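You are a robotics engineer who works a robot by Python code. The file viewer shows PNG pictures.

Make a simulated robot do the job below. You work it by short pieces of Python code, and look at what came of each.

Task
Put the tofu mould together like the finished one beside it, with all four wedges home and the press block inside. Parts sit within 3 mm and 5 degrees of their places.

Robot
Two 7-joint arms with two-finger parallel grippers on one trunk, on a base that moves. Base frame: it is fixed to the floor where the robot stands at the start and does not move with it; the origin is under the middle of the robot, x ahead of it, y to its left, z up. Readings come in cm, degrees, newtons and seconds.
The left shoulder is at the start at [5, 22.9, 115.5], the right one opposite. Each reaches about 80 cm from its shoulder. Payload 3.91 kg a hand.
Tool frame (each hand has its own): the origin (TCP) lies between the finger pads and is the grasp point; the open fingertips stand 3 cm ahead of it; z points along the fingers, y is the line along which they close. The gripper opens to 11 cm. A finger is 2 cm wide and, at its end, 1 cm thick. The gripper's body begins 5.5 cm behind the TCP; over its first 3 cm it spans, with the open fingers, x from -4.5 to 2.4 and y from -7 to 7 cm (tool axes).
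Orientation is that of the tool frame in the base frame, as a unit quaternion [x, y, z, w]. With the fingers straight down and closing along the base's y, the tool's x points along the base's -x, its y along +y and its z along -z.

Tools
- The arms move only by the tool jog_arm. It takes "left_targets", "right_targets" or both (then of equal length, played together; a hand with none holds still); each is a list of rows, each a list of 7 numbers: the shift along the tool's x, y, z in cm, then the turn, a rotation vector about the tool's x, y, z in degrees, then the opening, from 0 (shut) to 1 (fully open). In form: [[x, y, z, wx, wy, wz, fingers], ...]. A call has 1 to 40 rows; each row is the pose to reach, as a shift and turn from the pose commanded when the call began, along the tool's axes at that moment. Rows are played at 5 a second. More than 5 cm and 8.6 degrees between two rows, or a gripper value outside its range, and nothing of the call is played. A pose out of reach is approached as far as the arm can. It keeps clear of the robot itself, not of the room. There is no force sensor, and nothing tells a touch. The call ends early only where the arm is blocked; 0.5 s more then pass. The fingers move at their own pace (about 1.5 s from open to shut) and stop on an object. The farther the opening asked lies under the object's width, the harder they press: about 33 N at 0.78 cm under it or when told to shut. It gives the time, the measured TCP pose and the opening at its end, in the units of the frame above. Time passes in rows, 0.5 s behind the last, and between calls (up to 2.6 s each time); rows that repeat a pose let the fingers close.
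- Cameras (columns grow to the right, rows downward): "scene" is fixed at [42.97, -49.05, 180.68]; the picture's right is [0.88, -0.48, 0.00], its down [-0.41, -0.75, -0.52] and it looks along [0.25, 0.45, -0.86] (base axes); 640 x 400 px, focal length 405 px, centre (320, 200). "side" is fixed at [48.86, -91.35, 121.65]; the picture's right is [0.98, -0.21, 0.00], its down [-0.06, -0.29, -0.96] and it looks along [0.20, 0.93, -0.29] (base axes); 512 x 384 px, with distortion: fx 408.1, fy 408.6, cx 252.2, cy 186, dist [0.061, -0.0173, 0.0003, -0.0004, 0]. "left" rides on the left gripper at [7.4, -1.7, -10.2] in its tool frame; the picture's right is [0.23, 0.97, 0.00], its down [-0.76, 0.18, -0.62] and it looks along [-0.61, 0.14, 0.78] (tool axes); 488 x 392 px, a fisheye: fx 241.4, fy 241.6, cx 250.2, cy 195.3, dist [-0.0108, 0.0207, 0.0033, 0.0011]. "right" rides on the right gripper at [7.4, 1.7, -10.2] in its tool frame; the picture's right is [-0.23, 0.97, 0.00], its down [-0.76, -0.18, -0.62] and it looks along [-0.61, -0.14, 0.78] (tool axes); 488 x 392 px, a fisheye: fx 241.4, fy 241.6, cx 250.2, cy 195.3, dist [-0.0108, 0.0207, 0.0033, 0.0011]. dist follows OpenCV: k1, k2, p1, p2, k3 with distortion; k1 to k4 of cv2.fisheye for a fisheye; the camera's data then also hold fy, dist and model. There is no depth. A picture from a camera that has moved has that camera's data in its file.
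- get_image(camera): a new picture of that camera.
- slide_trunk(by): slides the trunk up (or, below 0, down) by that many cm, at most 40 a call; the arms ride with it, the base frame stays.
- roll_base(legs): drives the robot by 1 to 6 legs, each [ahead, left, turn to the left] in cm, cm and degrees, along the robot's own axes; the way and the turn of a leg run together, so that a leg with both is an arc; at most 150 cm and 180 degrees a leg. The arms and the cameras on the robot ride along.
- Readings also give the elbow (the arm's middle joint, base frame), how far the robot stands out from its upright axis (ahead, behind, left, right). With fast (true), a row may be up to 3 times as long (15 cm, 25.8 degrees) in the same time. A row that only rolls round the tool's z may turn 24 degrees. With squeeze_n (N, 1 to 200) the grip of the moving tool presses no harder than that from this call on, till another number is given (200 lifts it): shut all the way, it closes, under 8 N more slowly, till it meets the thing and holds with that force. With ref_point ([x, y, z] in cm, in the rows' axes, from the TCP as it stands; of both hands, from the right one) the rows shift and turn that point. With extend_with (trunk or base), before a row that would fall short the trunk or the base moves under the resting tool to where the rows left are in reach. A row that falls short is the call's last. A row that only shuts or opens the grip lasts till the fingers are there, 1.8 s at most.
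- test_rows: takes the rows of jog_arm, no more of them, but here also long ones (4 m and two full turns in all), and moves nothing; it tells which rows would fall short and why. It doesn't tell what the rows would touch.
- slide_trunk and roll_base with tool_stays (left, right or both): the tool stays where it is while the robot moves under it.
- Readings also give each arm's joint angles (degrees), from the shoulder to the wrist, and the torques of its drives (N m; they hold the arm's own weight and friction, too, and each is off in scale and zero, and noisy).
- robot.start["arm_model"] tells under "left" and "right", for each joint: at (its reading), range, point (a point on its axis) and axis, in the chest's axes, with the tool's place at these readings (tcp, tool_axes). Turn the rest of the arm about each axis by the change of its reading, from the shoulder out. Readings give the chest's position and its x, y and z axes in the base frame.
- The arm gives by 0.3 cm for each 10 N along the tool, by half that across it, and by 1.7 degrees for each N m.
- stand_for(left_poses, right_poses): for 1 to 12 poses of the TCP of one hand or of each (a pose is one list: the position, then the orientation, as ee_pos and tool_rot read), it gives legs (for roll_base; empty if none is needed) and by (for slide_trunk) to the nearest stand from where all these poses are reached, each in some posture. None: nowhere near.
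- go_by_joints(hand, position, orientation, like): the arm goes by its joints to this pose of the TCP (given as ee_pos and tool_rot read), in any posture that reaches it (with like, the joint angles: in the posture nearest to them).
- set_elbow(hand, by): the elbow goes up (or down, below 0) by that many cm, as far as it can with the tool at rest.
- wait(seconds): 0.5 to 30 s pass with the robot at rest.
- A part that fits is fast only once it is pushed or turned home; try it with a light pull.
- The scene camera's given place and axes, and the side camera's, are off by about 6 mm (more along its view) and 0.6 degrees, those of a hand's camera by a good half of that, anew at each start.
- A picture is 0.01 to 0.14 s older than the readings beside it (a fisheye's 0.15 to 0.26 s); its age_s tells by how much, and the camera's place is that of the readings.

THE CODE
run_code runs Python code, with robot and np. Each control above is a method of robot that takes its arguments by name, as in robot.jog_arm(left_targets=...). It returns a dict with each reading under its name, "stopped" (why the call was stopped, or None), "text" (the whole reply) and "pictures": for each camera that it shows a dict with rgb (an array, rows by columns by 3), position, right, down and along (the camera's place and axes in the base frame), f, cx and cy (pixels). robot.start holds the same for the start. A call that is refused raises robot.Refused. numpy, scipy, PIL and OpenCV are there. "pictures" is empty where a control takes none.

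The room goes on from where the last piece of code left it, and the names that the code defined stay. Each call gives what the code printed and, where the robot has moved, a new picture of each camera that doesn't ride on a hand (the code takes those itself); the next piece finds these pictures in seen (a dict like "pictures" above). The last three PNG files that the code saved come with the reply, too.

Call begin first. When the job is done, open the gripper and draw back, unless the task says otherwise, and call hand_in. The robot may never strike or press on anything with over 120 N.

Request:
begin()

```text
The code runs in /workdir/runs/start0.
time_s: 0.0
left_ee_pos: [50.72, 14.05, 107.58]
left_tool_rot: [-0.001, 1.0, -0.001, 0.0]
left_opening: 11.0
left_joint angles: [107.9, 30.6, -96.2, 84.5, -75.0, 94.4, -126.3]
left_joint torques: [13.57, -0.22, 4.65, -1.36, 0.04, -0.09, 0.03]
left_elbow: [31.23, 36.95, 123.81]
right_ee_pos: [37.57, -17.99, 110.33]
right_tool_rot: [-0.001, 1.0, 0.0, 0.001]
right_opening: 10.97
right_joint angles: [89.2, 44.6, -61.5, 116.1, -77.4, 115.2, -105.8]
right_joint torques: [11.58, -0.01, 4.89, -0.78, 0.09, -0.02, -0.09]
right_elbow: [28.28, -43.47, 116.18]
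trunk travel left (down, up): [-37.5, 12.8]
robot x, y, heading: [-0.04, 0.14, 0.1]
stands out: [55.4, 29.5, 43.5, 50.3]
chest position: [0.02, -0.08, 115.41]
chest axes: [[1.0, 0.0, 0.0], [0.0, 1.0, 0.0], [0.0, 0.0, 1.0]]
at 0 s; pictures: scene, side
```

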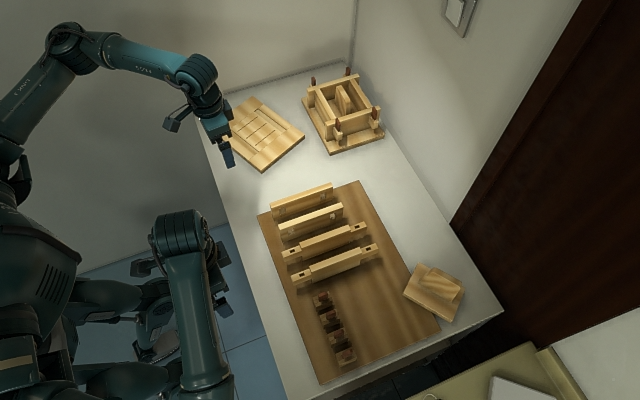

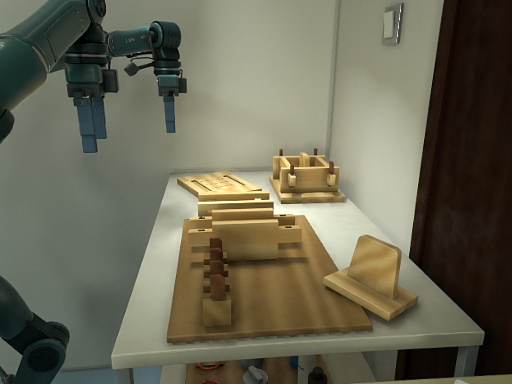

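```python
import cv2, json
from PIL import Image
print(robot.start.keys())
for k,v in robot.start.items():
    if k not in('pictures',): print(k, v)
for c,p in robot.start['pictures'].items():
    print(c,{k:v for k,v in p.items() if k!='rgb'})
def save(name,img,scale=1,crop=None):
    if crop is not None:
        x0,y0,x1,y1=crop; img=img[y0:y1,x0:x1]
    img=cv2.resize(img,None,fx=scale,fy=scale,interpolation=cv2.INTER_CUBIC)
    Image.fromarray(img).save(name)
save('a.png',robot.start['pictures']['scene']['rgb'],3,(200,50,520,400))
r=robot.get_image(camera='left'); print(r.keys()); 
L=r['pictures']['left']; print({k:v for k,v in L.items() if k!='rgb'})
save('b.png',L['rgb'],2)
R=robot.get_image(camera='right')['pictures']['right']
save('c.png',R['rgb'],2)
```

```text
dict_keys(['stopped', 'text', 'time_s', 'left_ee_pos', 'left_tool_rot', 'left_opening', 'left_joint angles', 'left_joint torques', 'left_elbow', 'right_ee_pos', 'right_tool_rot', 'right_opening', 'right_joint angles', 'right_joint torques', 'right_elbow', 'trunk travel left (down, up)', 'robot x, y, heading', 'stands out', 'chest position', 'chest axes', 'pictures', 'arm_model'])
stopped None
text time_s: 0.0
left_ee_pos: [50.72, 14.05, 107.58]
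left_tool_rot: [-0.001, 1.0, -0.001, 0.0]
left_opening: 11.0
left_joint angles: [107.9, 30.6, -96.2, 84.5, -75.0, 94.4, -126.3]
left_joint torques: [13.57, -0.22, 4.65, -1.36, 0.04, -0.09, 0.03]
left_elbow: [31.23, 36.95, 123.81]
right_ee_pos: [37.57, -17.99, 110.33]
right_tool_rot: [-0.001, 1.0, 0.0, 0.001]
right_opening: 10.97
right_joint angles: [89.2, 44.6, -61.5, 116.1, -77.4, 115.2, -105.8]
right_joint torques: [11.58, -0.01, 4.89, -0.78, 0.09, -0.02, -0.09]
right_elbow: [28.28, -43.47, 116.18]
trunk travel left (down, up): [-37.5, 12.8]
robot x, y, heading: [-0.04, 0.14, 0.1]
stands out: [55.4, 29.5, 43.5, 50.3]
chest position: [0.02, -0.08, 115.41]
chest axes: [[1.0, 0.0, 0.0], [0.0, 1.0, 0.0], [0.0, 0.0, 1.0]]
time_s 0.0
left_ee_pos [50.72, 14.05, 107.58]
left_tool_rot [-0.001, 1.0, -0.001, 0.0]
left_opening 11.0
left_joint angles [107.9, 30.6, -96.2, 84.5, -75.0, 94.4, -126.3]
left_joint torques [13.57, -0.22, 4.65, -1.36, 0.04, -0.09, 0.03]
left_elbow [31.23, 36.95, 123.81]
right_ee_pos [37.57, -17.99, 110.33]
right_tool_rot [-0.001, 1.0, 0.0, 0.001]
right_opening 10.97
right_joint angles [89.2, 44.6, -61.5, 116.1, -77.4, 115.2, -105.8]
right_joint torques [11.58, -0.01, 4.89, -0.78, 0.09, -0.02, -0.09]
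right_elbow [28.28, -43.47, 116.18]
trunk travel left (down, up) [-37.5, 12.8]
robot x, y, heading [-0.04, 0.14, 0.1]
stands out [55.4, 29.5, 43.5, 50.3]
chest position [0.02, -0.08, 115.41]
chest axes [[1.0, 0.0, 0.0], [0.0, 1.0, 0.0], [0.0, 0.0, 1.0]]
arm_model {'left': {'at': [107.9, 30.6, -96.24, 84.53, -75.01, 94.4, -126.29], 'range': [[-66.0, 170.0], [-23.0, 147.0], [-147.0, 147.0], [2.0, 144.0], [-164.0, 164.0], [-115.0, 115.0], [-172.0, 172.0]], 'point': [[5.0, 16.46, 0.0], [5.0, 22.9, 0.0], [12.62, 27.63, 2.46], [31.42, 36.97, 8.31], [38.62, 30.43, 9.56], [50.67, 14.05, 11.13], [50.68, 14.05, 5.63]], 'axis': [[0.0, -1.0, 0.0], [-0.3073, 0.0, 0.9516], [-0.8191, -0.509, -0.2646], [0.2529, 0.0936, -0.963], [-0.5906, 0.8033, -0.077], [0.8056, 0.5924, 0.0005], [-0.0006, -0.0001, 1.0]], 'slides': [False, False, False, False, False, False, False], 'tcp': [50.68, 14.05, -7.87], 'tool_axes': [[-1.0, -0.0007, -0.0006], [-0.0007, 1.0, 0.0001], [0.0006, 0.0001, -1.0]]}, 'right': {'at': [89.22, 44.58, -61.5, 116.07, -77.41, 115.16, -105.82], 'range': [[-66.0, 170.0], [-23.0, 147.0], [-147.0, 147.0], [2.0, 144.0], [-164.0, 164.0], [-115.0, 115.0], [-172.0, 172.0]], 'point': [[5.0, -16.46, 0.0], [5.0, -22.9, 0.0], [11.62, -29.43, -0.09], [28.33, -43.41, 0.64], [32.52, -35.76, 5.11], [37.56, -18.0, 13.79], [37.56, -18.0, 8.29]], 'axis': [[0.0, -1.0, 0.0], [-0.0136, 0.0, -0.9999], [0.7122, -0.7019, -0.0097], [-0.3229, -0.3398, 0.8833], [0.2469, 0.8707, 0.4253], [-0.9621, 0.2728, 0.0], [0.0, 0.0001, -1.0]], 'slides': [False, False, False, False, False, False, False], 'tcp': [37.56, -17.99, -5.21], 'tool_axes': [[-1.0, 0.0002, 0.0], [0.0002, 1.0, 0.0001], [0.0, 0.0001, -1.0]]}}
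scene {'position': array([ 42.97, -49.05, 180.68]), 'right': array([ 0.8764, -0.4815,  0.    ]), 'down': array([-0.4127, -0.7512, -0.5151]), 'along': array([ 0.248 ,  0.4515, -0.8571]), 'f': 404.8, 'cx': 320.0, 'cy': 200.0, 'age_s': 0.121}
right {'position': array([ 30.2 , -16.29, 120.61]), 'right': array([2.261e-01, 9.741e-01, 2.000e-04]), 'down': array([ 0.7619, -0.1771,  0.623 ]), 'along': array([ 0.6069, -0.1407, -0.7822]), 'f': 241.4, 'cx': 250.2, 'cy': 195.3, 'fy': 241.6, 'dist': array([-0.0108,  0.0207,  0.0033,  0.0011]), 'model': 'fisheye', 'age_s': 0.195}
left {'position': array([ 43.41,  12.33, 117.73]), 'right': array([-0.2298,  0.9733, -0.0017]), 'down': array([0.7611, 0.1809, 0.6229]), 'along': array([ 0.6065,  0.1418, -0.7823]), 'f': 241.4, 'cx': 250.2, 'cy': 195.3, 'fy': 241.6, 'dist': array([-0.0108,  0.0207,  0.0033,  0.0011]), 'model': 'fisheye', 'age_s': 0.232}
side {'position': array([ 48.86, -91.35, 121.65]), 'right': array([ 0.9771, -0.2127,  0.    ]), 'down': array([-0.0626, -0.2876, -0.9557]), 'along': array([ 0.2033,  0.9338, -0.2943]), 'f': 408.1, 'cx': 252.2, 'cy': 186.0, 'fy': 408.6, 'dist': array([ 0.061 , -0.0173,  0.0003, -0.0004,  0.    ]), 'model': 'radial', 'age_s': 0.132}
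dict_keys(['stopped', 'text', 'taken', 'pictures'])
{'position': array([ 43.41,  12.33, 117.73]), 'right': array([-0.2298,  0.9733, -0.0017]), 'down': array([0.7611, 0.1809, 0.6229]), 'along': array([ 0.6065,  0.1418, -0.7823]), 'f': 241.4, 'cx': 250.2, 'cy': 195.3, 'fy': 241.6, 'dist': array([-0.0108,  0.0207,  0.0033,  0.0011]), 'model': 'fisheye', 'age_s': 0.232}
at 0 s; pictures: a.png, b.png, c.png
```

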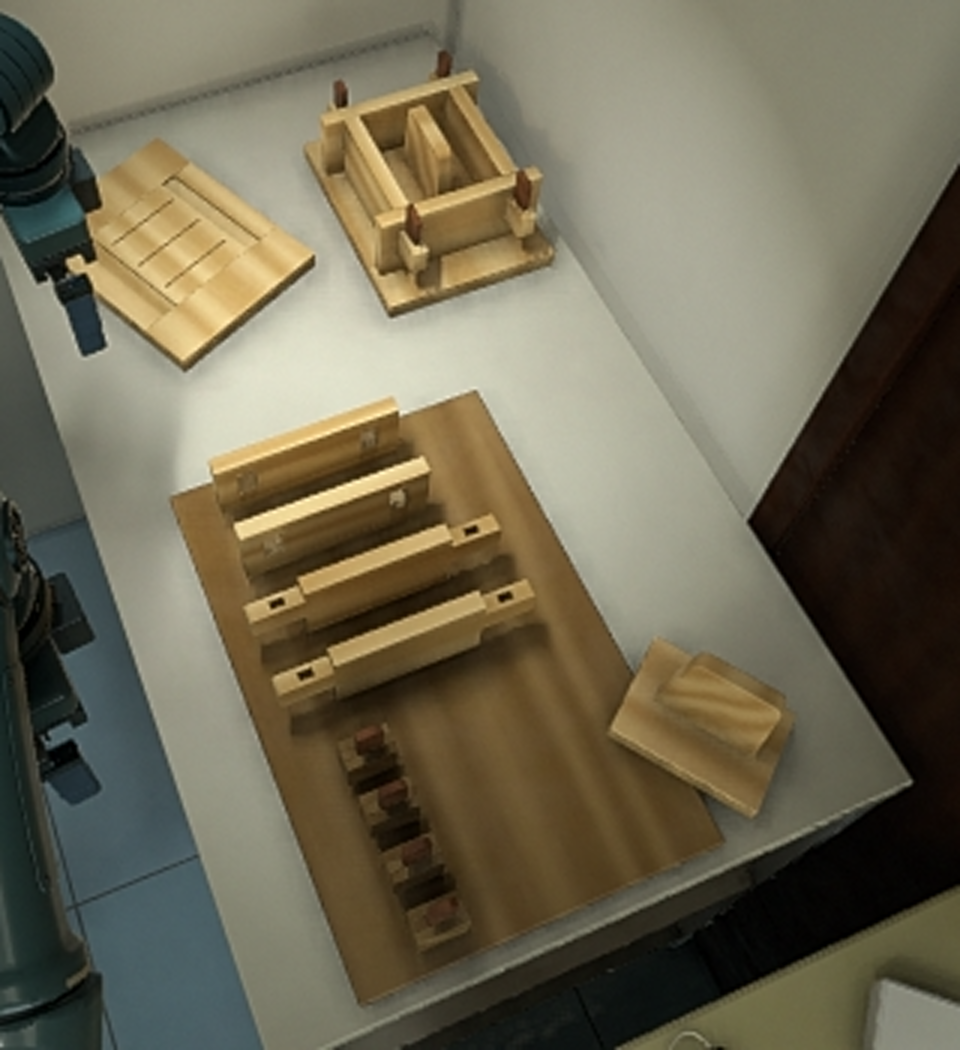

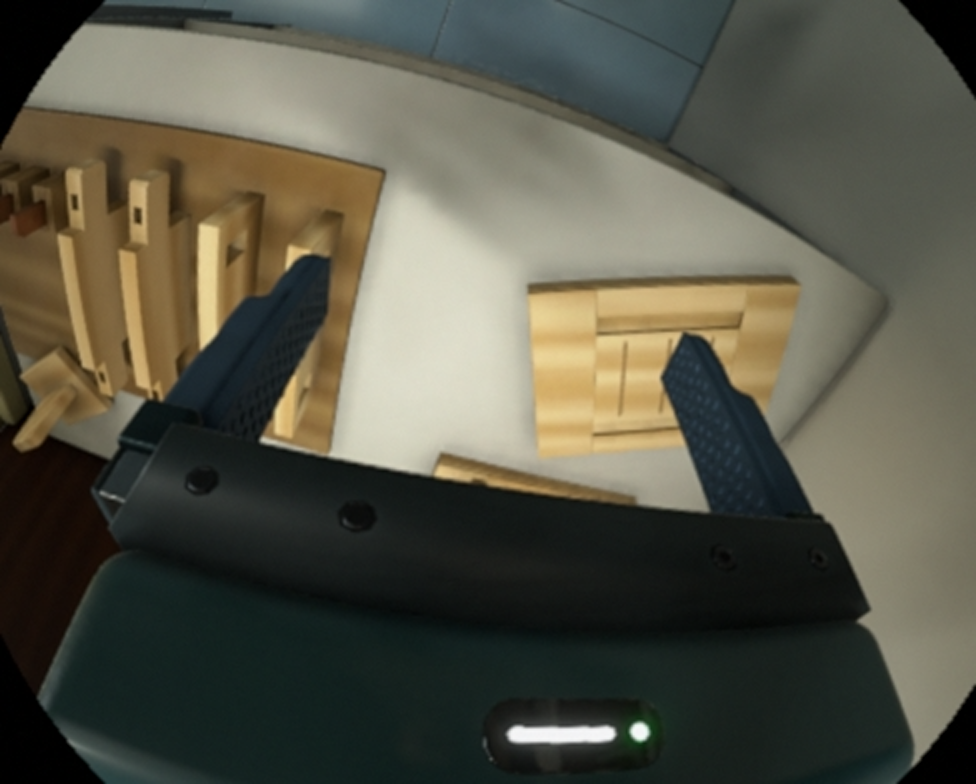

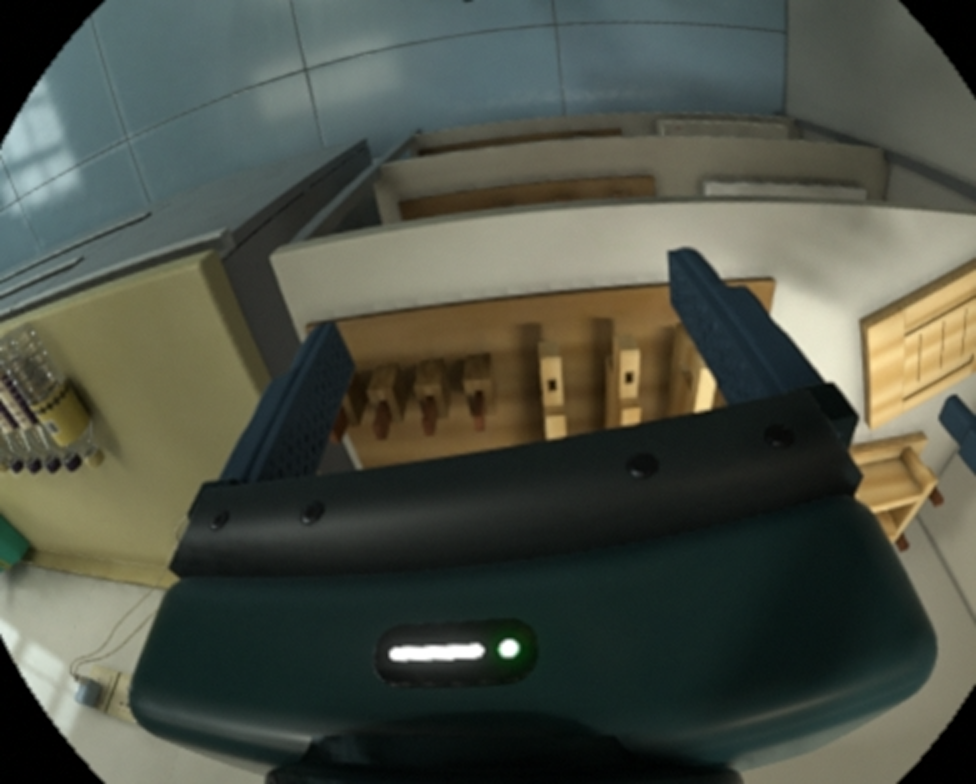

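```python
import time
from scipy.spatial.transform import Rotation as Rot
from scipy.optimize import least_squares
np.set_printoptions(precision=3,suppress=True,linewidth=160)
def camR(c): return np.array([c['right'],c['down'],c['along']],float)
def proj(c,P):
    P=np.atleast_2d(np.array(P,float)); q=(P-c['position'])@camR(c).T
    m=c.get('model'); fy=c.get('fy',c['f'])
    if m=='fisheye':
        r=np.hypot(q[:,0],q[:,1]); th=np.arctan2(r,q[:,2]); k=c['dist']
        td=th*(1+k[0]*th**2+k[1]*th**4+k[2]*th**6+k[3]*th**8)
        s=td/np.maximum(r,1e-9); x=q[:,0]*s; y=q[:,1]*s
    else:
        x=q[:,0]/q[:,2]; y=q[:,1]/q[:,2]
        if m=='radial':
            k=c['dist']; r2=x*x+y*y; f=1+k[0]*r2+k[1]*r2**2+k[4]*r2**3
            x,y=x*f+2*k[2]*x*y+k[3]*(r2+2*x*x), y*f+k[2]*(r2+2*y*y)+2*k[3]*x*y
    return np.stack([c['f']*x+c['cx'],fy*y+c['cy']],1)
def ray(c,uv):
    uv=np.atleast_2d(np.array(uv,float)); fy=c.get('fy',c['f']); m=c.get('model')
    x=(uv[:,0]-c['cx'])/c['f']; y=(uv[:,1]-c['cy'])/fy
    if m=='fisheye':
        td=np.hypot(x,y); th=td.copy(); k=c['dist']
        for _ in range(20):
            f=th*(1+k[0]*th**2+k[1]*th**4+k[2]*th**6+k[3]*th**8)-td
            df=1+3*k[0]*th**2+5*k[1]*th**4+7*k[2]*th**6+9*k[3]*th**8
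            th=th-f/df
        s=np.sin(th)/np.maximum(td,1e-9); d=np.stack([x*s,y*s,np.cos(th)],1)
    else:
        if m=='radial':
            k=c['dist']; x0,y0=x.copy(),y.copy()
            for _ in range(20):
                r2=x*x+y*y; f=1+k[0]*r2+k[1]*r2**2+k[4]*r2**3
                x=(x0-2*k[2]*x*y-k[3]*(r2+2*x*x))/f; y=(y0-k[2]*(r2+2*y*y)-2*k[3]*x*y)/f
        d=np.stack([x,y,np.ones_like(x)],1); d/=np.linalg.norm(d,axis=1)[:,None]
    return d@camR(c)
def onz(c,uv,z):
    d=ray(c,uv); t=(z-c['position'][2])/d[:,2]; return c['position']+d*t[:,None]
def tri(obs):
    A=np.zeros((3,3)); b=np.zeros(3)
    for c,uv in obs:
        d=ray(c,uv)[0]; M=np.eye(3)-np.outer(d,d); A+=M; b+=M@c['position']
    P=np.linalg.solve(A,b)
    return P,[np.round(proj(c,P)[0]-uv,1) for c,uv in obs]
S0=robot.start['pictures']['scene']; D0=robot.start['pictures']['side']; L0=L; R0=R
save('a.png',D0['rgb'],4,(150,130,440,350))
# board corners
for s,d in [((320.5,384),(166.5,339)),((441,331),(372,328)),((257,215),(184,219)),((503,310),(484,332))]:
    print(tri([(S0,s),(D0,d)]))
```

```text
(array([ 47.986, -39.304,  83.005]), [array([-1.8,  1.4]), array([ 3.4, -0.9])])
(array([ 78.576, -42.765,  82.588]), [array([-1.9,  0.5]), array([ 2.9, -0.7])])
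(array([53.078,  6.228, 83.436]), [array([-1.9,  1.1]), array([ 2.3, -0.5])])
(array([ 95.315, -45.949,  81.814]), [array([-1.7,  0.2]), array([ 2.9, -0.6])])
at 0 s; pictures: a.png
```

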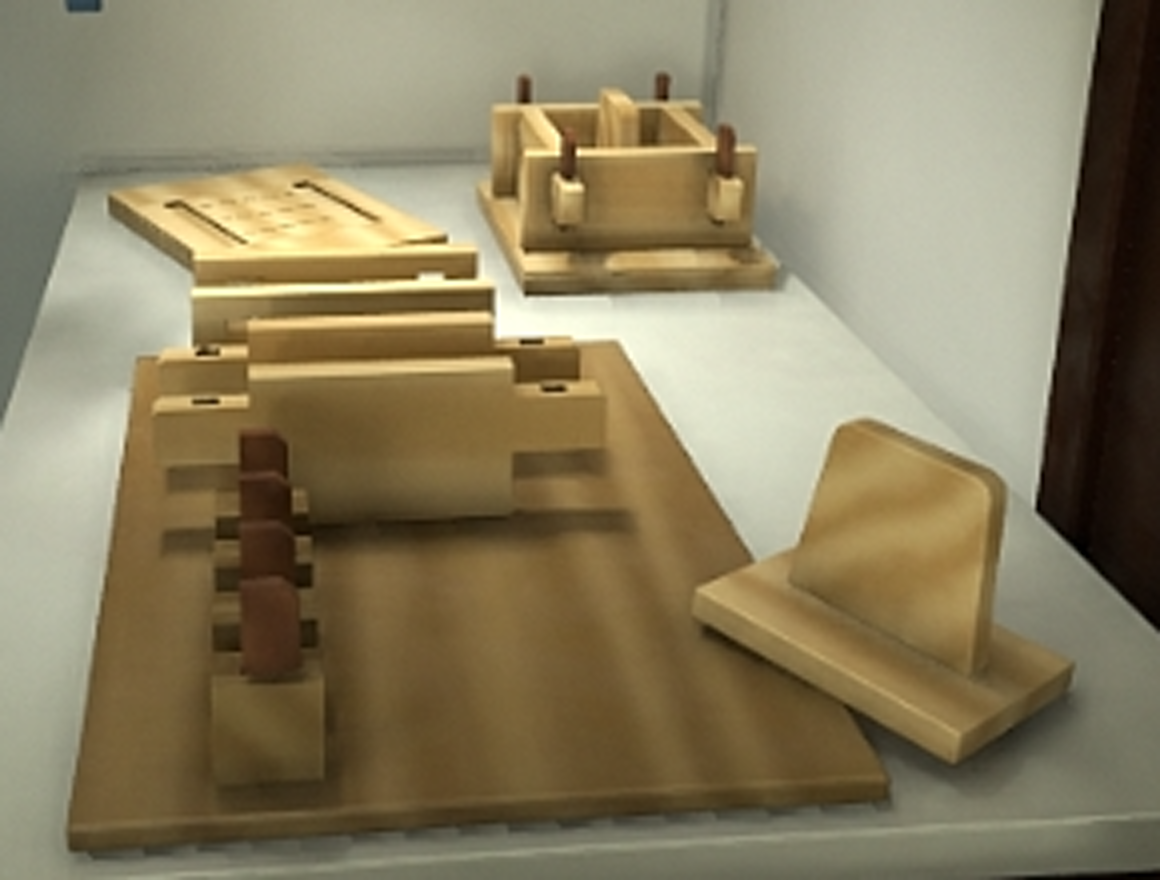

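```python
def s3(u,v): return (200+(u+.5)/3-.5,50+(v+.5)/3-.5)
print('base',onz(S0,[s3(160,140),s3(315,257),s3(185,362),s3(70,262)],84))
print('fin base',onz(S0,[s3(305,147),s3(391,308),s3(553,253)],84))
print('press',onz(S0,[s3(657,640),s3(610,730),s3(755,808),s3(795,715)],84))
print('tops',onz(S0,[s3(210,467),s3(396,403),s3(236,530),s3(428,463),s3(300,585),s3(448,528),s3(329,655),s3(480,596)],91))
print('wedges',onz(S0,[s3(370,735),s3(392,790),s3(417,850),s3(443,905)],90))
print('table',onz(S0,[s3(60,135),s3(430,32),s3(912,780)],82))
print('Lbase',onz(L0,[(264,146),(399,141),(269,228),(385,222)],84))
```

```text
base [[70.784 47.415 84.   ]
 [77.999 24.537 84.   ]
 [60.815 18.955 84.   ]
 [55.69  36.039 84.   ]]
fin base [[84.249 38.813 84.   ]
 [81.602 15.051 84.   ]
 [99.725 13.208 84.   ]]
press [[ 83.961 -26.643  84.   ]
 [ 75.963 -31.191  84.   ]
 [ 82.371 -41.913  84.   ]
 [ 90.008 -37.465  84.   ]]
tops [[ 56.838   3.008  91.   ]
 [ 74.006   1.036  91.   ]
 [ 56.155  -3.516  91.   ]
 [ 73.371  -5.623  91.   ]
 [ 58.517 -10.507  91.   ]
 [ 71.657 -11.82   91.   ]
 [ 57.756 -16.928  91.   ]
 [ 70.755 -18.334  91.   ]]
wedges [[ 57.625 -23.795  90.   ]
 [ 57.028 -28.256  90.   ]
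 [ 56.472 -32.927  90.   ]
 [ 56.178 -37.115  90.   ]]
table [[ 61.826  55.532  82.   ]
 [106.908  50.204  82.   ]
 [ 95.826 -46.127  82.   ]]
Lbase [[59.522 18.281 84.   ]
 [51.925 40.744 84.   ]
 [76.895 24.079 84.   ]
 [70.013 49.42  84.   ]]
at 0 s; pictures: none, as the robot has not moved
```

```python
import pickle
ST={'last':robot.start}
CMD={h:(np.array(robot.start[h+'_ee_pos'],float),Rot.from_quat(robot.start[h+'_tool_rot'])) for h in('left','right')}
GR={'left':1.0,'right':1.0}
def down(yaw=0,pitch=0,roll=0):
    # yaw about world z; pitch>0 leans fingers to point forward (hand's heading); roll about heading
    return Rot.from_euler('z',yaw,degrees=True)*Rot.from_euler('x',roll,degrees=True)*Rot.from_euler('y',-pitch,degrees=True)*Rot.from_quat([0,1,0,0])
def meas(h,r=None):
    r=r or ST['last']; return np.array(r[h+'_ee_pos'],float),Rot.from_quat(r[h+'_tool_rot'])
def sync(h): CMD[h]=meas(h)
def mkrows(h,wps,step=3.0,rstep=6.0):
    p0,R0_=CMD[h]; rows=[]; p,Rr=p0,R0_; g=GR[h]
    for w in wps:
        p1=np.array(w[0],float) if w[0] is not None else p
        R1=w[1] if len(w)>1 and w[1] is not None else Rr
        g1=w[2] if len(w)>2 and w[2] is not None else g
        dv=(Rr.inv()*R1).as_rotvec()
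        n=max(1,int(np.ceil(np.linalg.norm(p1-p)/step-1e-9)),int(np.ceil(np.degrees(np.linalg.norm(dv))/rstep-1e-9)))
        for i in range(1,n+1):
            pi=p+(p1-p)*i/n; Ri=Rr*Rot.from_rotvec(dv*i/n)
            rows.append((pi,Ri,g1))
        p,Rr,g=p1,R1,g1
    return rows
def rel(h,rows):
    p0,R0_=CMD[h]
    return [[float(x) for x in list(R0_.inv().apply(p-p0))+list(np.degrees((R0_.inv()*Rr).as_rotvec()))+[g]] for p,Rr,g in rows]
def report(h,r=None):
    r=r or ST['last']; p,Rr=meas(h,r); cp,cR=CMD[h]
    print(h,'t',r['time_s'],'pos',p,'err',p-cp,'roterr',np.degrees((Rr*cR.inv()).as_rotvec()).round(2),'open',r[h+'_opening'],'J',r[h+'_joint angles'],'elb',r[h+'_elbow'],'stopped',r['stopped'])
def path(h,wps,step=3.0,rstep=6.0,quiet=False,**kw):
    rows=mkrows(h,wps,step,rstep)
    while rows:
        ch,rows=rows[:40],rows[40:]
        r=robot.jog_arm(**{h+'_targets':rel(h,ch)},**kw); ST['last']=r
        CMD[h]=(ch[-1][0],ch[-1][1]); GR[h]=ch[-1][2]
        if r['stopped']:
            report(h); print(r['text']); sync(h); raise RuntimeError('stopped: '+str(r['stopped']))
    if not quiet: report(h)
    return r
def mv(h,p=None,Rr=None,g=None,**kw): return path(h,[(p,Rr,g)],**kw)
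def test(h,wps):
    rows=mkrows(h,wps,30,45); r=robot.test_rows(**{h+'_targets':rel(h,rows)}); print(r['text']); return r
PICS={}
def snap(cam,name=None):
    c=robot.get_image(camera=cam)['pictures'][cam]; c=dict(c); c['cam']=cam
    if cam in('left','right'): c['tcp']=meas(cam); c['open']=ST['last'][cam+'_opening']
    if name: PICS[name]=c
    return c
for n,c,cam in(('L0',L0,'left'),('R0',R0,'right')):
    c=dict(c); c['cam']=cam; c['tcp']=meas(cam); c['open']=11; PICS[n]=c
PICS['S0']=dict(S0,cam='scene'); PICS['D0']=dict(D0,cam='side')
test('left',[((60,28,108),down(0))])
test('left',[((70,26,112),down(0,25))])
r=mv('left',(60,28,106),down(0))
print(r['text'], r['pictures'].keys())
c=snap('left','L1'); save('a.png',c['rgb'],2)
```

```text
every row is in reach
every row is in reach
left t 1.7 pos [ 60.    28.08 106.06] err [0.   0.08 0.06] roterr [-0.23  0.11  0.11] open 11.0 J [103.2, 31.9, -97.4, 54.3, -80.6, 96.3, -157.7] elb [31.59, 37.58, 121.52] stopped None
time_s: 1.7
left_ee_pos: [60.0, 28.08, 106.06]
left_tool_rot: [-0.001, 1.0, -0.002, -0.001]
left_opening: 11.0
left_joint angles: [103.2, 31.9, -97.4, 54.3, -80.6, 96.3, -157.7]
left_joint torques: [15.11, -1.22, 3.24, -0.98, -0.05, -0.15, 0.03]
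left_elbow: [31.59, 37.58, 121.52]
right_ee_pos: [37.57, -18.0, 110.33]
right_tool_rot: [-0.001, 1.0, 0.0, 0.001]
right_opening: 10.97
right_joint angles: [89.2, 44.6, -61.5, 116.1, -77.4, 115.2, -105.8]
right_joint torques: [11.49, -0.29, 4.87, -0.92, 0.12, -0.01, -0.1]
right_elbow: [28.28, -43.47, 116.18]
left joints allow a turn about the tool's z of: [10.0, -330.0]
trunk travel left (down, up): [-37.5, 12.8]
robot x, y, heading: [-0.04, 0.14, 0.1]
stands out: [64.5, 29.5, 43.8, 50.3]
chest position: [0.02, -0.08, 115.41]
chest axes: [[1.0, 0.0, 0.0], [0.0, 1.0, 0.0001], [0.0, -0.0001, 1.0]] dict_keys([])
at 2 s; pictures: scene, side, a.png
```

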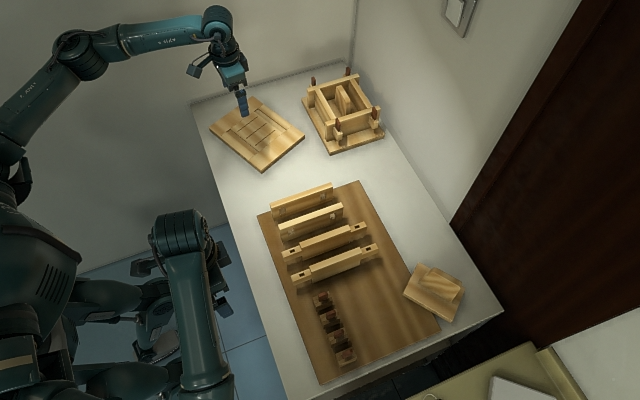

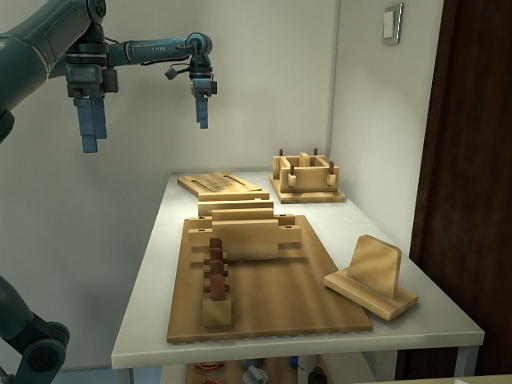

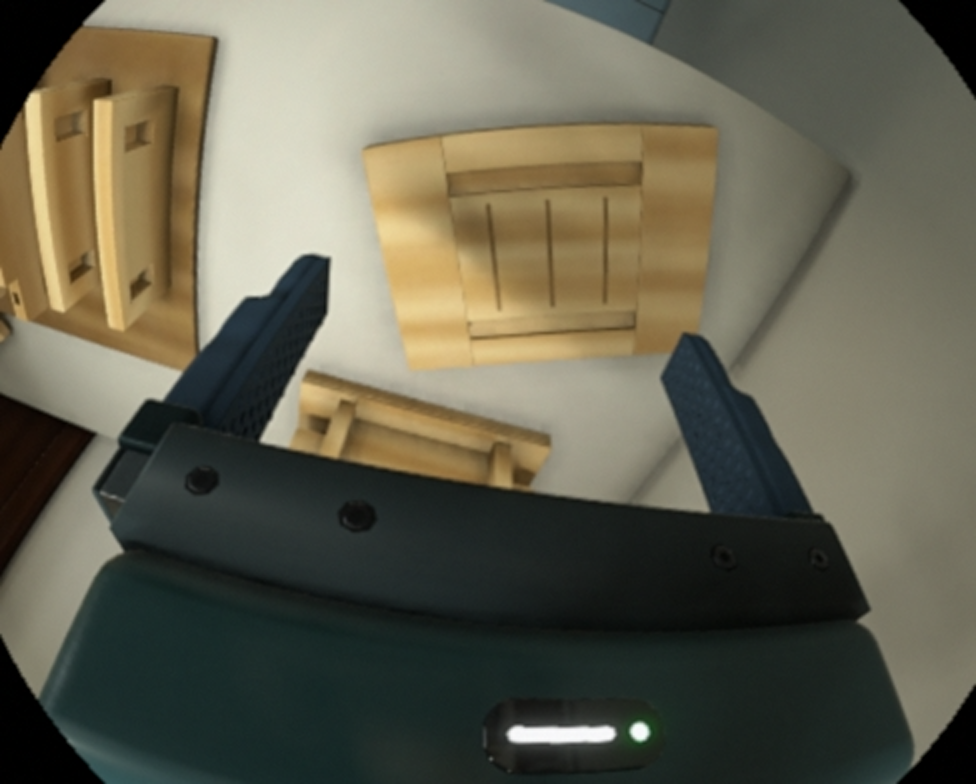

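```python
test('left',[((72,26,106),down(0,30))])
r=mv('left',(72,26,106),down(0,30))
c=snap('left','L2'); save('a.png',c['rgb'],2)
save('b.png',c['rgb'],5,(150,40,350,220))
```

```text
every row is in reach
left t 3.2 pos [ 71.77  25.84 106.21] err [-0.23 -0.16  0.21] roterr [ 0.36 -0.02 -0.02] open 11.0 J [99.3, 24.9, -96.0, 45.1, -93.5, 66.5, -158.2] elb [33.21, 34.1, 120.1] stopped None
at 3 s; pictures: scene, side, a.png, b.png
```

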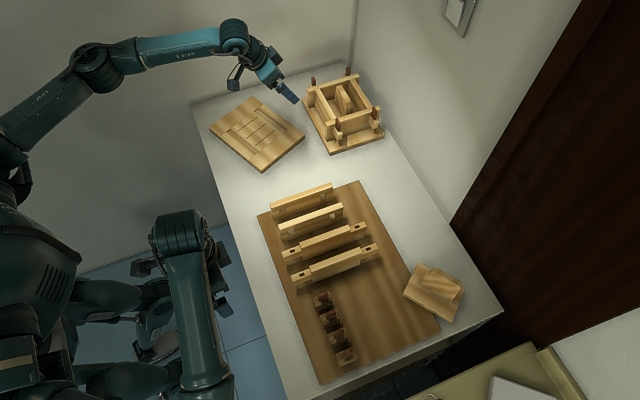

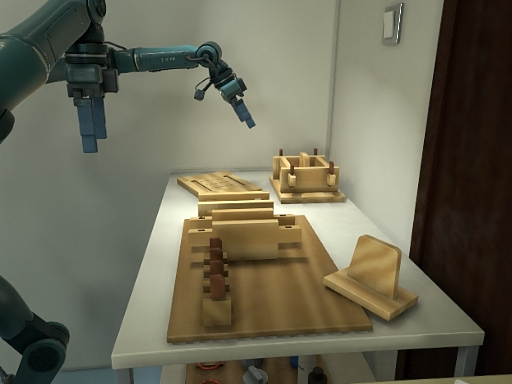

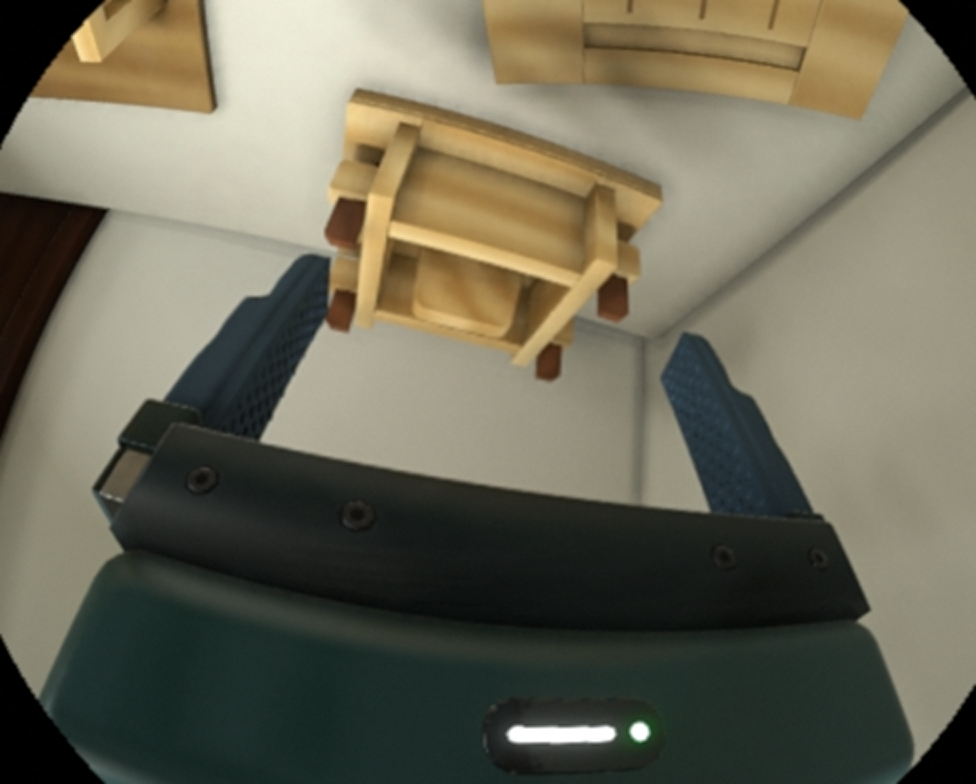

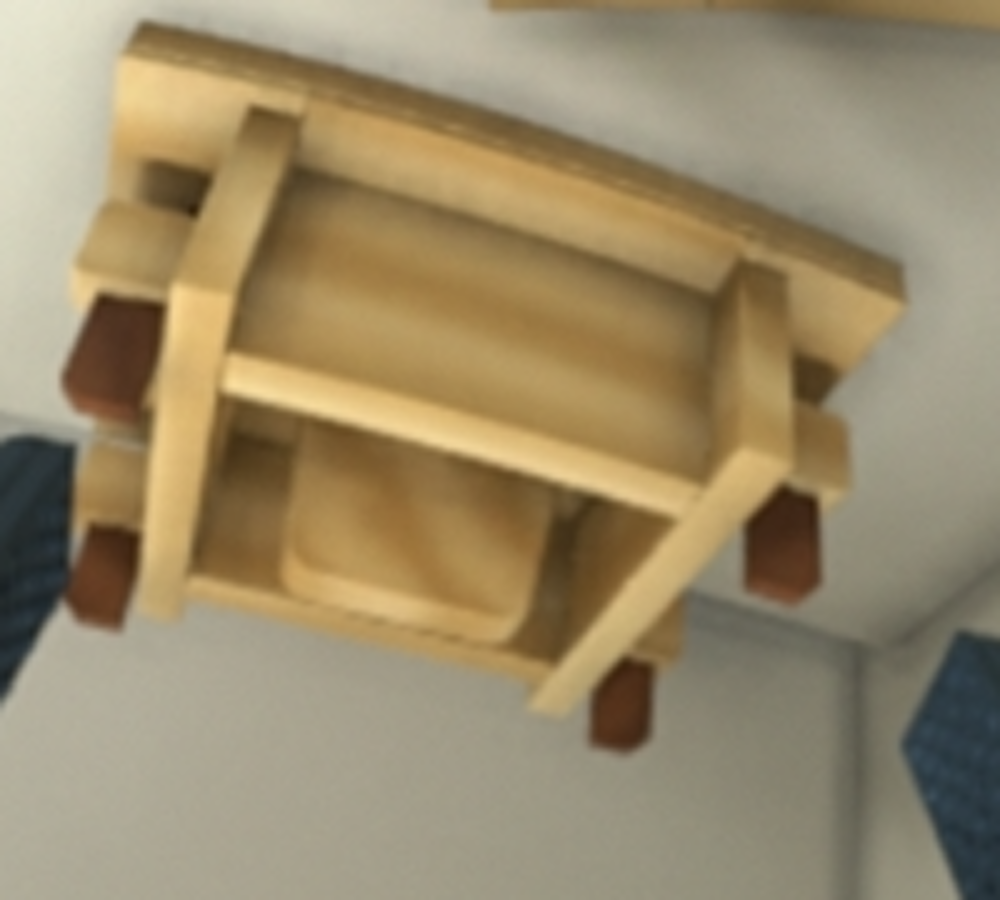

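```python
def view(c,center,half,size=900,up=(0,0,1)):
    """virtual pinhole view of picture c, aimed at world point, half-width 'half' cm at that distance"""
    center=np.array(center,float); a=center-c['position']; dist=np.linalg.norm(a); a/=dist
    up=np.array(up,float); rgt=np.cross(a,up); rgt/=np.linalg.norm(rgt); dn=np.cross(a,rgt)
    W,H=(size,size) if np.isscalar(size) else size
    v={'position':c['position'],'right':rgt,'down':dn,'along':a,'f':W/2*dist/half,'cx':W/2,'cy':H/2}
    uu,vv=np.meshgrid(np.arange(W),np.arange(H))
    d=ray(v,np.stack([uu.ravel(),vv.ravel()],1)); m=proj(c,c['position']+d).astype(np.float32)
    v['rgb']=cv2.remap(c['rgb'],m[:,0].reshape(H,W),m[:,1].reshape(H,W),cv2.INTER_CUBIC)
    return v
print('floor at top of R0',onz(R0,[(234,0),(150,0),(330,0)],0), onz(R0,[(234,0)],20))
print('wheel',onz(S0,[(229,262),(215,240)],5),onz(S0,[(229,262),(215,240)],20))
print('table edge R0',onz(R0,[(137,127),(250,105),(440,105)],82))
print('shelf R0',[onz(R0,[(208,66),(390,58)],z) for z in (10,20,30)])
save('a.png',seen['scene']['rgb'],4,(60,190,300,400))
test('right',[((36,-18,108),down(0,-25))])
r=mv('right',(36,-18,108),down(0,-25))
c=snap('right','R1'); save('b.png',c['rgb'],2)
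```

```text
floor at top of R0 [[ 12.661 -19.674   0.   ]
 [ -0.836 -57.298   0.   ]
 [ 19.856  23.995   0.   ]] [[ 15.57  -19.113  20.   ]]
wheel [[40.675 34.415  5.   ]
 [39.08  48.109  5.   ]] [[40.871 27.288 20.   ]
 [39.412 39.814 20.   ]]
table edge R0 [[ 40.    -39.736  82.   ]
 [ 41.763 -18.998  82.   ]
 [ 46.483  18.326  82.   ]]
shelf R0 [array([[ 40.215, -37.853,  10.   ],
       [ 49.531,  47.804,  10.   ]]), array([[ 39.309, -35.904,  20.   ],
       [ 47.784,  42.009,  20.   ]]), array([[ 38.404, -33.954,  30.   ],
       [ 46.036,  36.215,  30.   ]])]
every row is in reach
right t 4.6 pos [ 35.91 -18.02 108.15] err [-0.09 -0.02  0.15] roterr [-0.09  0.29  0.14] open 10.97 J [99.6, 43.9, -84.3, 104.3, -56.3, 111.2, -111.9] elb [28.15, -42.76, 119.67] stopped None
at 5 s; pictures: scene, side, a.png, b.png
```

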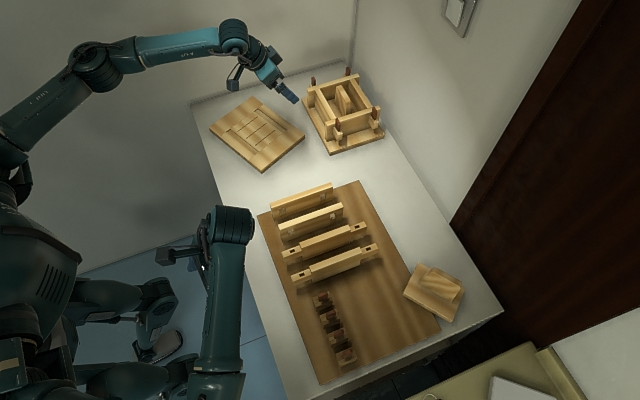

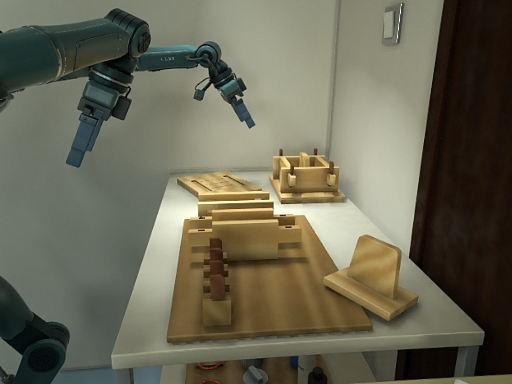

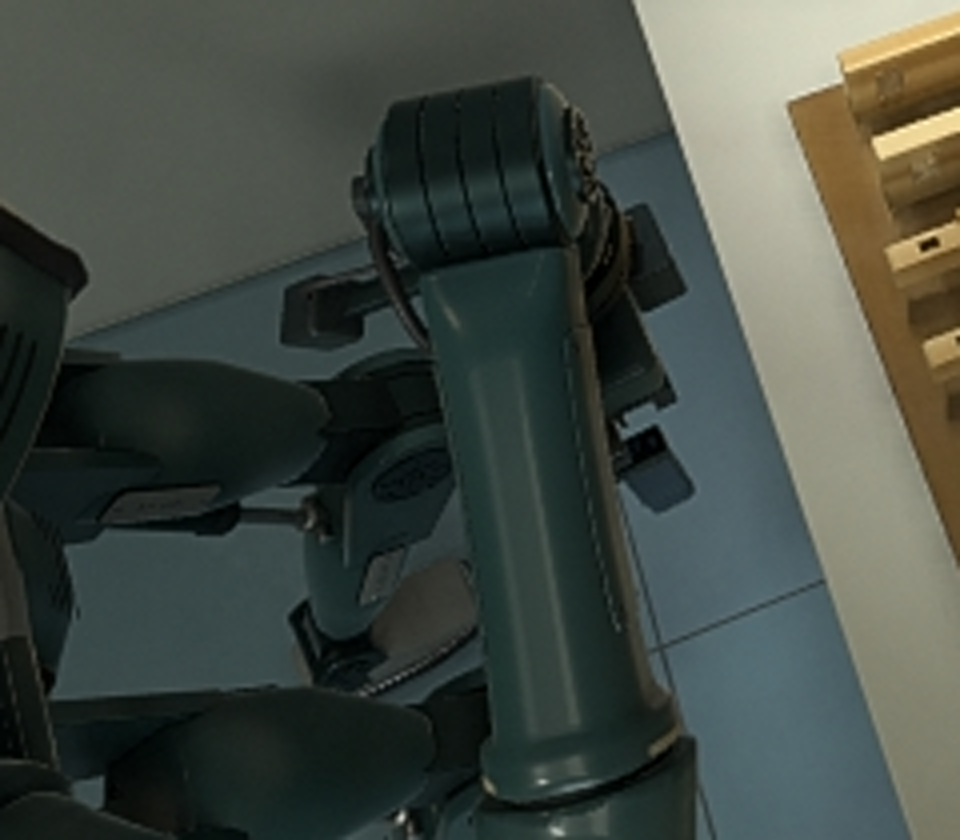

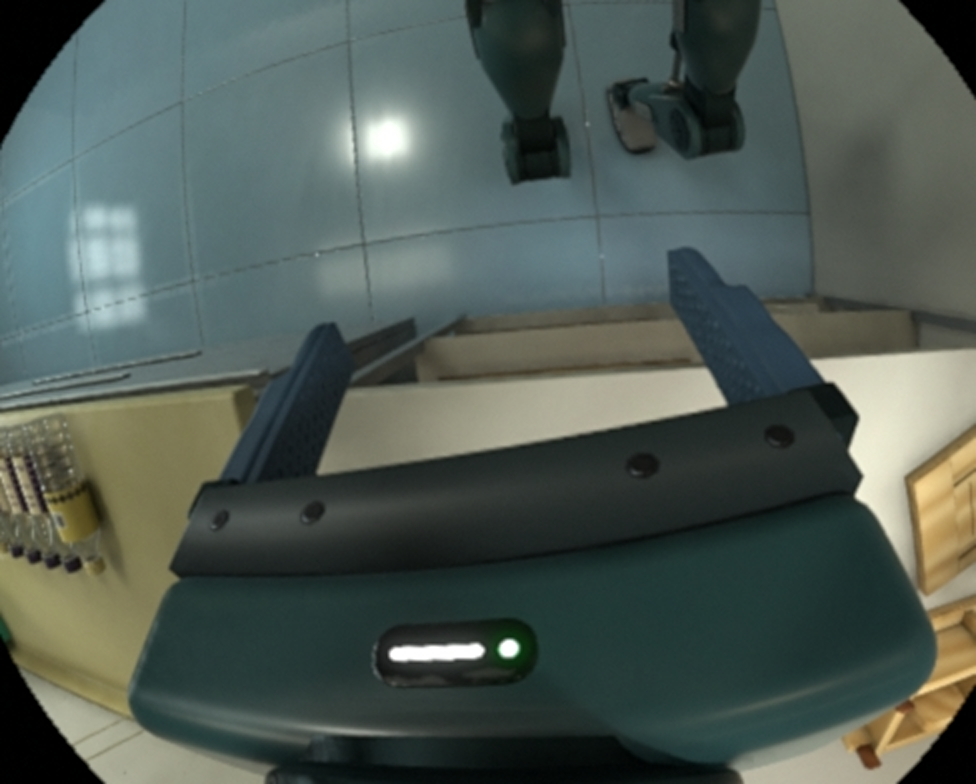

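```python
Sn=seen['scene']; Dn=seen['side']; R1=PICS['R1']
print(tri([(R1,(268,91)),(Dn,(68,335))]))
print(tri([(R1,(358,77)),(Sn,(177,300))]))
print('wall floor',onz(R1,[(395,50),(404,105),(407,145)],0), onz(Sn,[(80,274),(226,224)],0))
print('shelf',[onz(R1,[(233,158),(400,149)],z) for z in (10,20)])
def pose7(p,Rr): return [float(x) for x in list(p)+list(Rr.as_quat())]
r=robot.stand_for(left_poses=[pose7((72,42,92),down(18)),pose7((75,24,92),down(18)),pose7((64,-18,90),down(-6)),pose7((56,-37,90),down(-6))]); print(r['text'])
r=robot.stand_for(left_poses=[pose7((72,42,92),down(18)),pose7((75,24,92),down(18)),pose7((64,-18,90),down(-6))]); print(r['text'])
```

```text
(array([ 25.996, -15.333,  69.566]), [array([3.5, 9.5]), array([-12.1,   0.8])])
(array([15.488, 22.456, 22.129]), [array([-2.1,  2.9]), array([-3.8, -1.4])])
wall floor [[-3.734 59.056  0.   ]
 [27.098 56.897  0.   ]
 [48.687 55.08   0.   ]] [[-22.947  64.846   0.   ]
 [ 47.045  56.547   0.   ]]
shelf [array([[ 39.407, -36.965,  10.   ],
       [ 48.876,  44.68 ,  10.   ]]), array([[ 38.889, -35.093,  20.   ],
       [ 47.5  ,  39.158,  20.   ]])]
legs: [[7.5, 0.0, 0.0], [0.0, 0.0, -60.0]]
by: 0.0
legs: [[7.5, 7.5, 0.0], [0.0, 0.0, -60.0]]
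by: 0.0
at 5 s; pictures: scene, side
```

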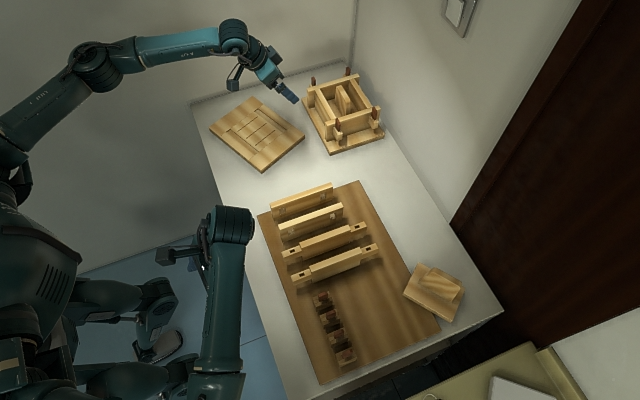

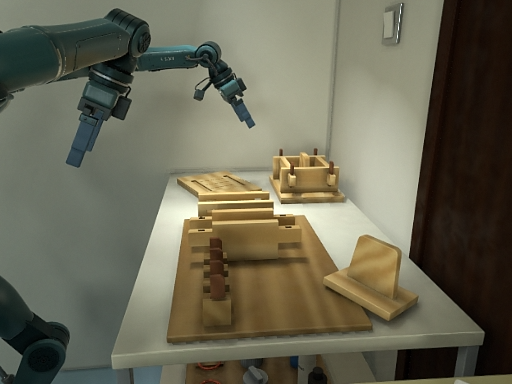

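```python
test('right',[((26,-32,108),down(0))])
test('left',[((48,20,110),down(25))])
mv('right',(26,-32,108),down(0))
mv('left',(48,20,110),down(25))
def roll(legs,**kw):
    r=robot.roll_base(legs=legs,**kw); ST['last']=r
    print(r['text']); return r
old={h:(CMD[h],meas(h)) for h in CMD}
r=roll([[13,-6,0],[0,0,-25]])
for h in CMD: sync(h)
```

```text
every row is in reach
every row is in reach
right t 6.5 pos [ 25.59 -32.02 107.82] err [-0.41 -0.02 -0.18] roterr [ 0.11  0.23 -0.11] open 10.97 J [107.5, 88.1, -78.7, 138.5, -67.0, 108.2, -125.7] elb [7.92, -53.6, 116.86] stopped None
left t 8.8 pos [ 47.91  20.06 110.03] err [-0.09  0.06  0.03] roterr [0.22 0.05 0.07] open 11.0 J [112.0, 41.5, -96.1, 92.5, -73.3, 97.9, -103.7] elb [27.88, 42.1, 124.7] stopped None
time_s: 11.5
left_ee_pos: [64.93, -7.47, 110.02]
left_tool_rot: [-0.003, 1.0, 0.003, 0.0]
left_opening: 11.0
left_joint angles: [111.9, 41.4, -96.1, 92.4, -73.2, 97.9, -103.8]
left_joint torques: [12.08, -0.43, 4.85, -1.36, 0.07, -0.13, 0.07]
left_elbow: [56.08, 20.77, 124.51]
right_ee_pos: [23.36, -45.72, 107.81]
right_tool_rot: [0.213, 0.977, 0.0, -0.001]
right_opening: 10.97
right_joint angles: [107.5, 88.0, -78.7, 138.4, -67.1, 108.2, -125.7]
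right_joint torques: [4.5, -2.76, 3.73, -1.95, 0.1, 0.07, -0.04]
right_elbow: [-2.19, -58.2, 116.87]
trunk travel left (down, up): [-37.5, 12.8]
robot x, y, heading: [13.27, -6.07, -24.5]
stands out: [52.7, 29.5, 48.5, 60.0]
chest position: [13.01, -5.94, 115.46]
chest axes: [[0.9099, -0.4147, -0.0001], [0.4147, 0.9099, -0.0003], [0.0002, 0.0002, 1.0]]
at 11 s; pictures: scene, side
```

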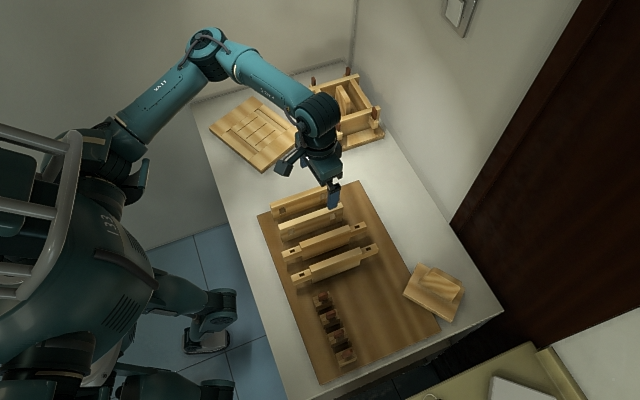

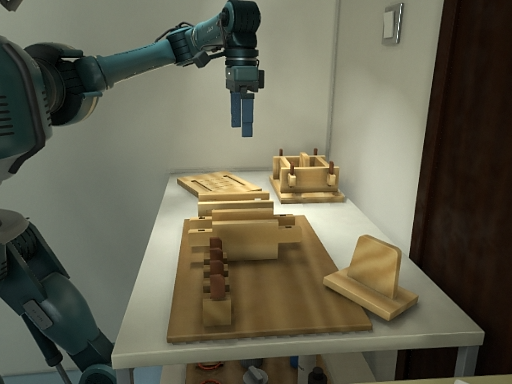

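```python
def cam_in_tool(c):
    p,Rr=c['tcp']; return Rr.inv().apply(c['position']-p), Rr.inv().apply(camR(c))
for n in('L0','L1','L2','R0','R1'): print(n,*cam_in_tool(PICS[n]))
CAMT={'left':np.array([7.4,-1.7,-10.2]),'right':np.array([7.4,1.7,-10.2])}
def settle(t=0.6):
    r=robot.wait(seconds=t); ST['last']=r; return r
def lookpose(h,target,dist,Rr,ang=20):
    a=np.radians(ang); s=1 if h=='left' else -1
    d=Rr.apply([-np.sin(a)*0.974,s*np.sin(a)*0.226,np.cos(a)])
    return np.array(target,float)-d*dist-Rr.apply(CAMT[h])
def look(h,name,target,dist,Rr,ang=20,zmin=97.5):
    p=lookpose(h,target,dist,Rr,ang)
    tips=[(p+Rr.apply([0,y,3]))[2] for y in(-6.5,6.5)]
    assert min(tips)>=zmin-3,(p,tips)
    mv(h,p,Rr); settle(); return snap(h,name)
def sheet(names,fn,scale=1.5,rot=False,cols=2):
    ims=[cv2.resize(PICS[n]['rgb'][:270],None,fx=scale,fy=scale,interpolation=cv2.INTER_CUBIC) for n in names]
    if rot: ims=[np.ascontiguousarray(i[::-1,::-1]) for i in ims]
    for i,n in zip(ims,names): cv2.putText(i,n,(5,20),0,0.7,(255,255,0),2)
    while len(ims)%cols: ims.append(np.zeros_like(ims[0]))
    Image.fromarray(np.vstack([np.hstack(ims[i:i+cols]) for i in range(0,len(ims),cols)])).save(fn)
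look('left','P1',(65,-8,87),26,down(-6))
look('left','P2',(65,-8,87),26,down(40))
look('left','P3',(65,-10,87),26,down(84))
look('left','P4',(65,-6,87),26,down(-55))
sheet(['P1','P2','P3','P4'],'a.png',1.7)
```

```text
L0 [  7.313  -1.726 -10.147] [[ 0.228  0.974 -0.   ]
 [-0.761  0.178 -0.623]
 [-0.607  0.142  0.782]]
L1 [  7.254  -1.717 -10.279] [[ 0.225  0.974 -0.003]
 [-0.762  0.174 -0.624]
 [-0.608  0.143  0.781]]
L2 [ 7.307 -1.713 -9.94 ] [[ 0.227  0.974  0.003]
 [-0.762  0.18  -0.622]
 [-0.607  0.139  0.783]]
R0 [  7.346   1.715 -10.295] [[-0.228  0.974  0.   ]
 [-0.763 -0.179 -0.621]
 [-0.605 -0.142  0.783]]
R1 [  7.26    1.707 -10.154] [[-0.229  0.973 -0.   ]
 [-0.761 -0.18  -0.624]
 [-0.607 -0.143  0.782]]
left t 12.5 pos [ 63.68  -8.29 101.22] err [-0.033 -0.114 -0.012] roterr [-0.11  0.12  0.27] open 11.0 J [102.9, 42.9, -98.6, 99.3, -80.5, 88.6, -105.6] elb [56.71, 20.99, 120.75] stopped None
left t 15.0 pos [ 64.22  -9.18 101.34] err [-0.013 -0.132  0.108] roterr [-0.19  0.18  0.35] open 11.0 J [104.2, 41.0, -100.8, 97.0, -79.4, 87.2, -60.4] elb [56.68, 20.07, 121.22] stopped None
left t 17.6 pos [ 65.15 -11.28 101.3 ] err [-0.026  0.007  0.068] roterr [-0.15  0.17  0.32] open 11.0 J [105.6, 36.3, -103.4, 91.7, -77.3, 85.6, -17.7] elb [57.26, 17.64, 122.1] stopped None
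left t 23.3 pos [ 64.    -5.26 101.22] err [-0.023 -0.116 -0.012] roterr [-0.2   0.11  0.08] open 11.0 J [102.5, 48.3, -97.7, 102.4, -81.4, 89.7, -156.9] elb [55.81, 23.6, 119.83] stopped None
at 24 s; pictures: scene, side, a.png
```

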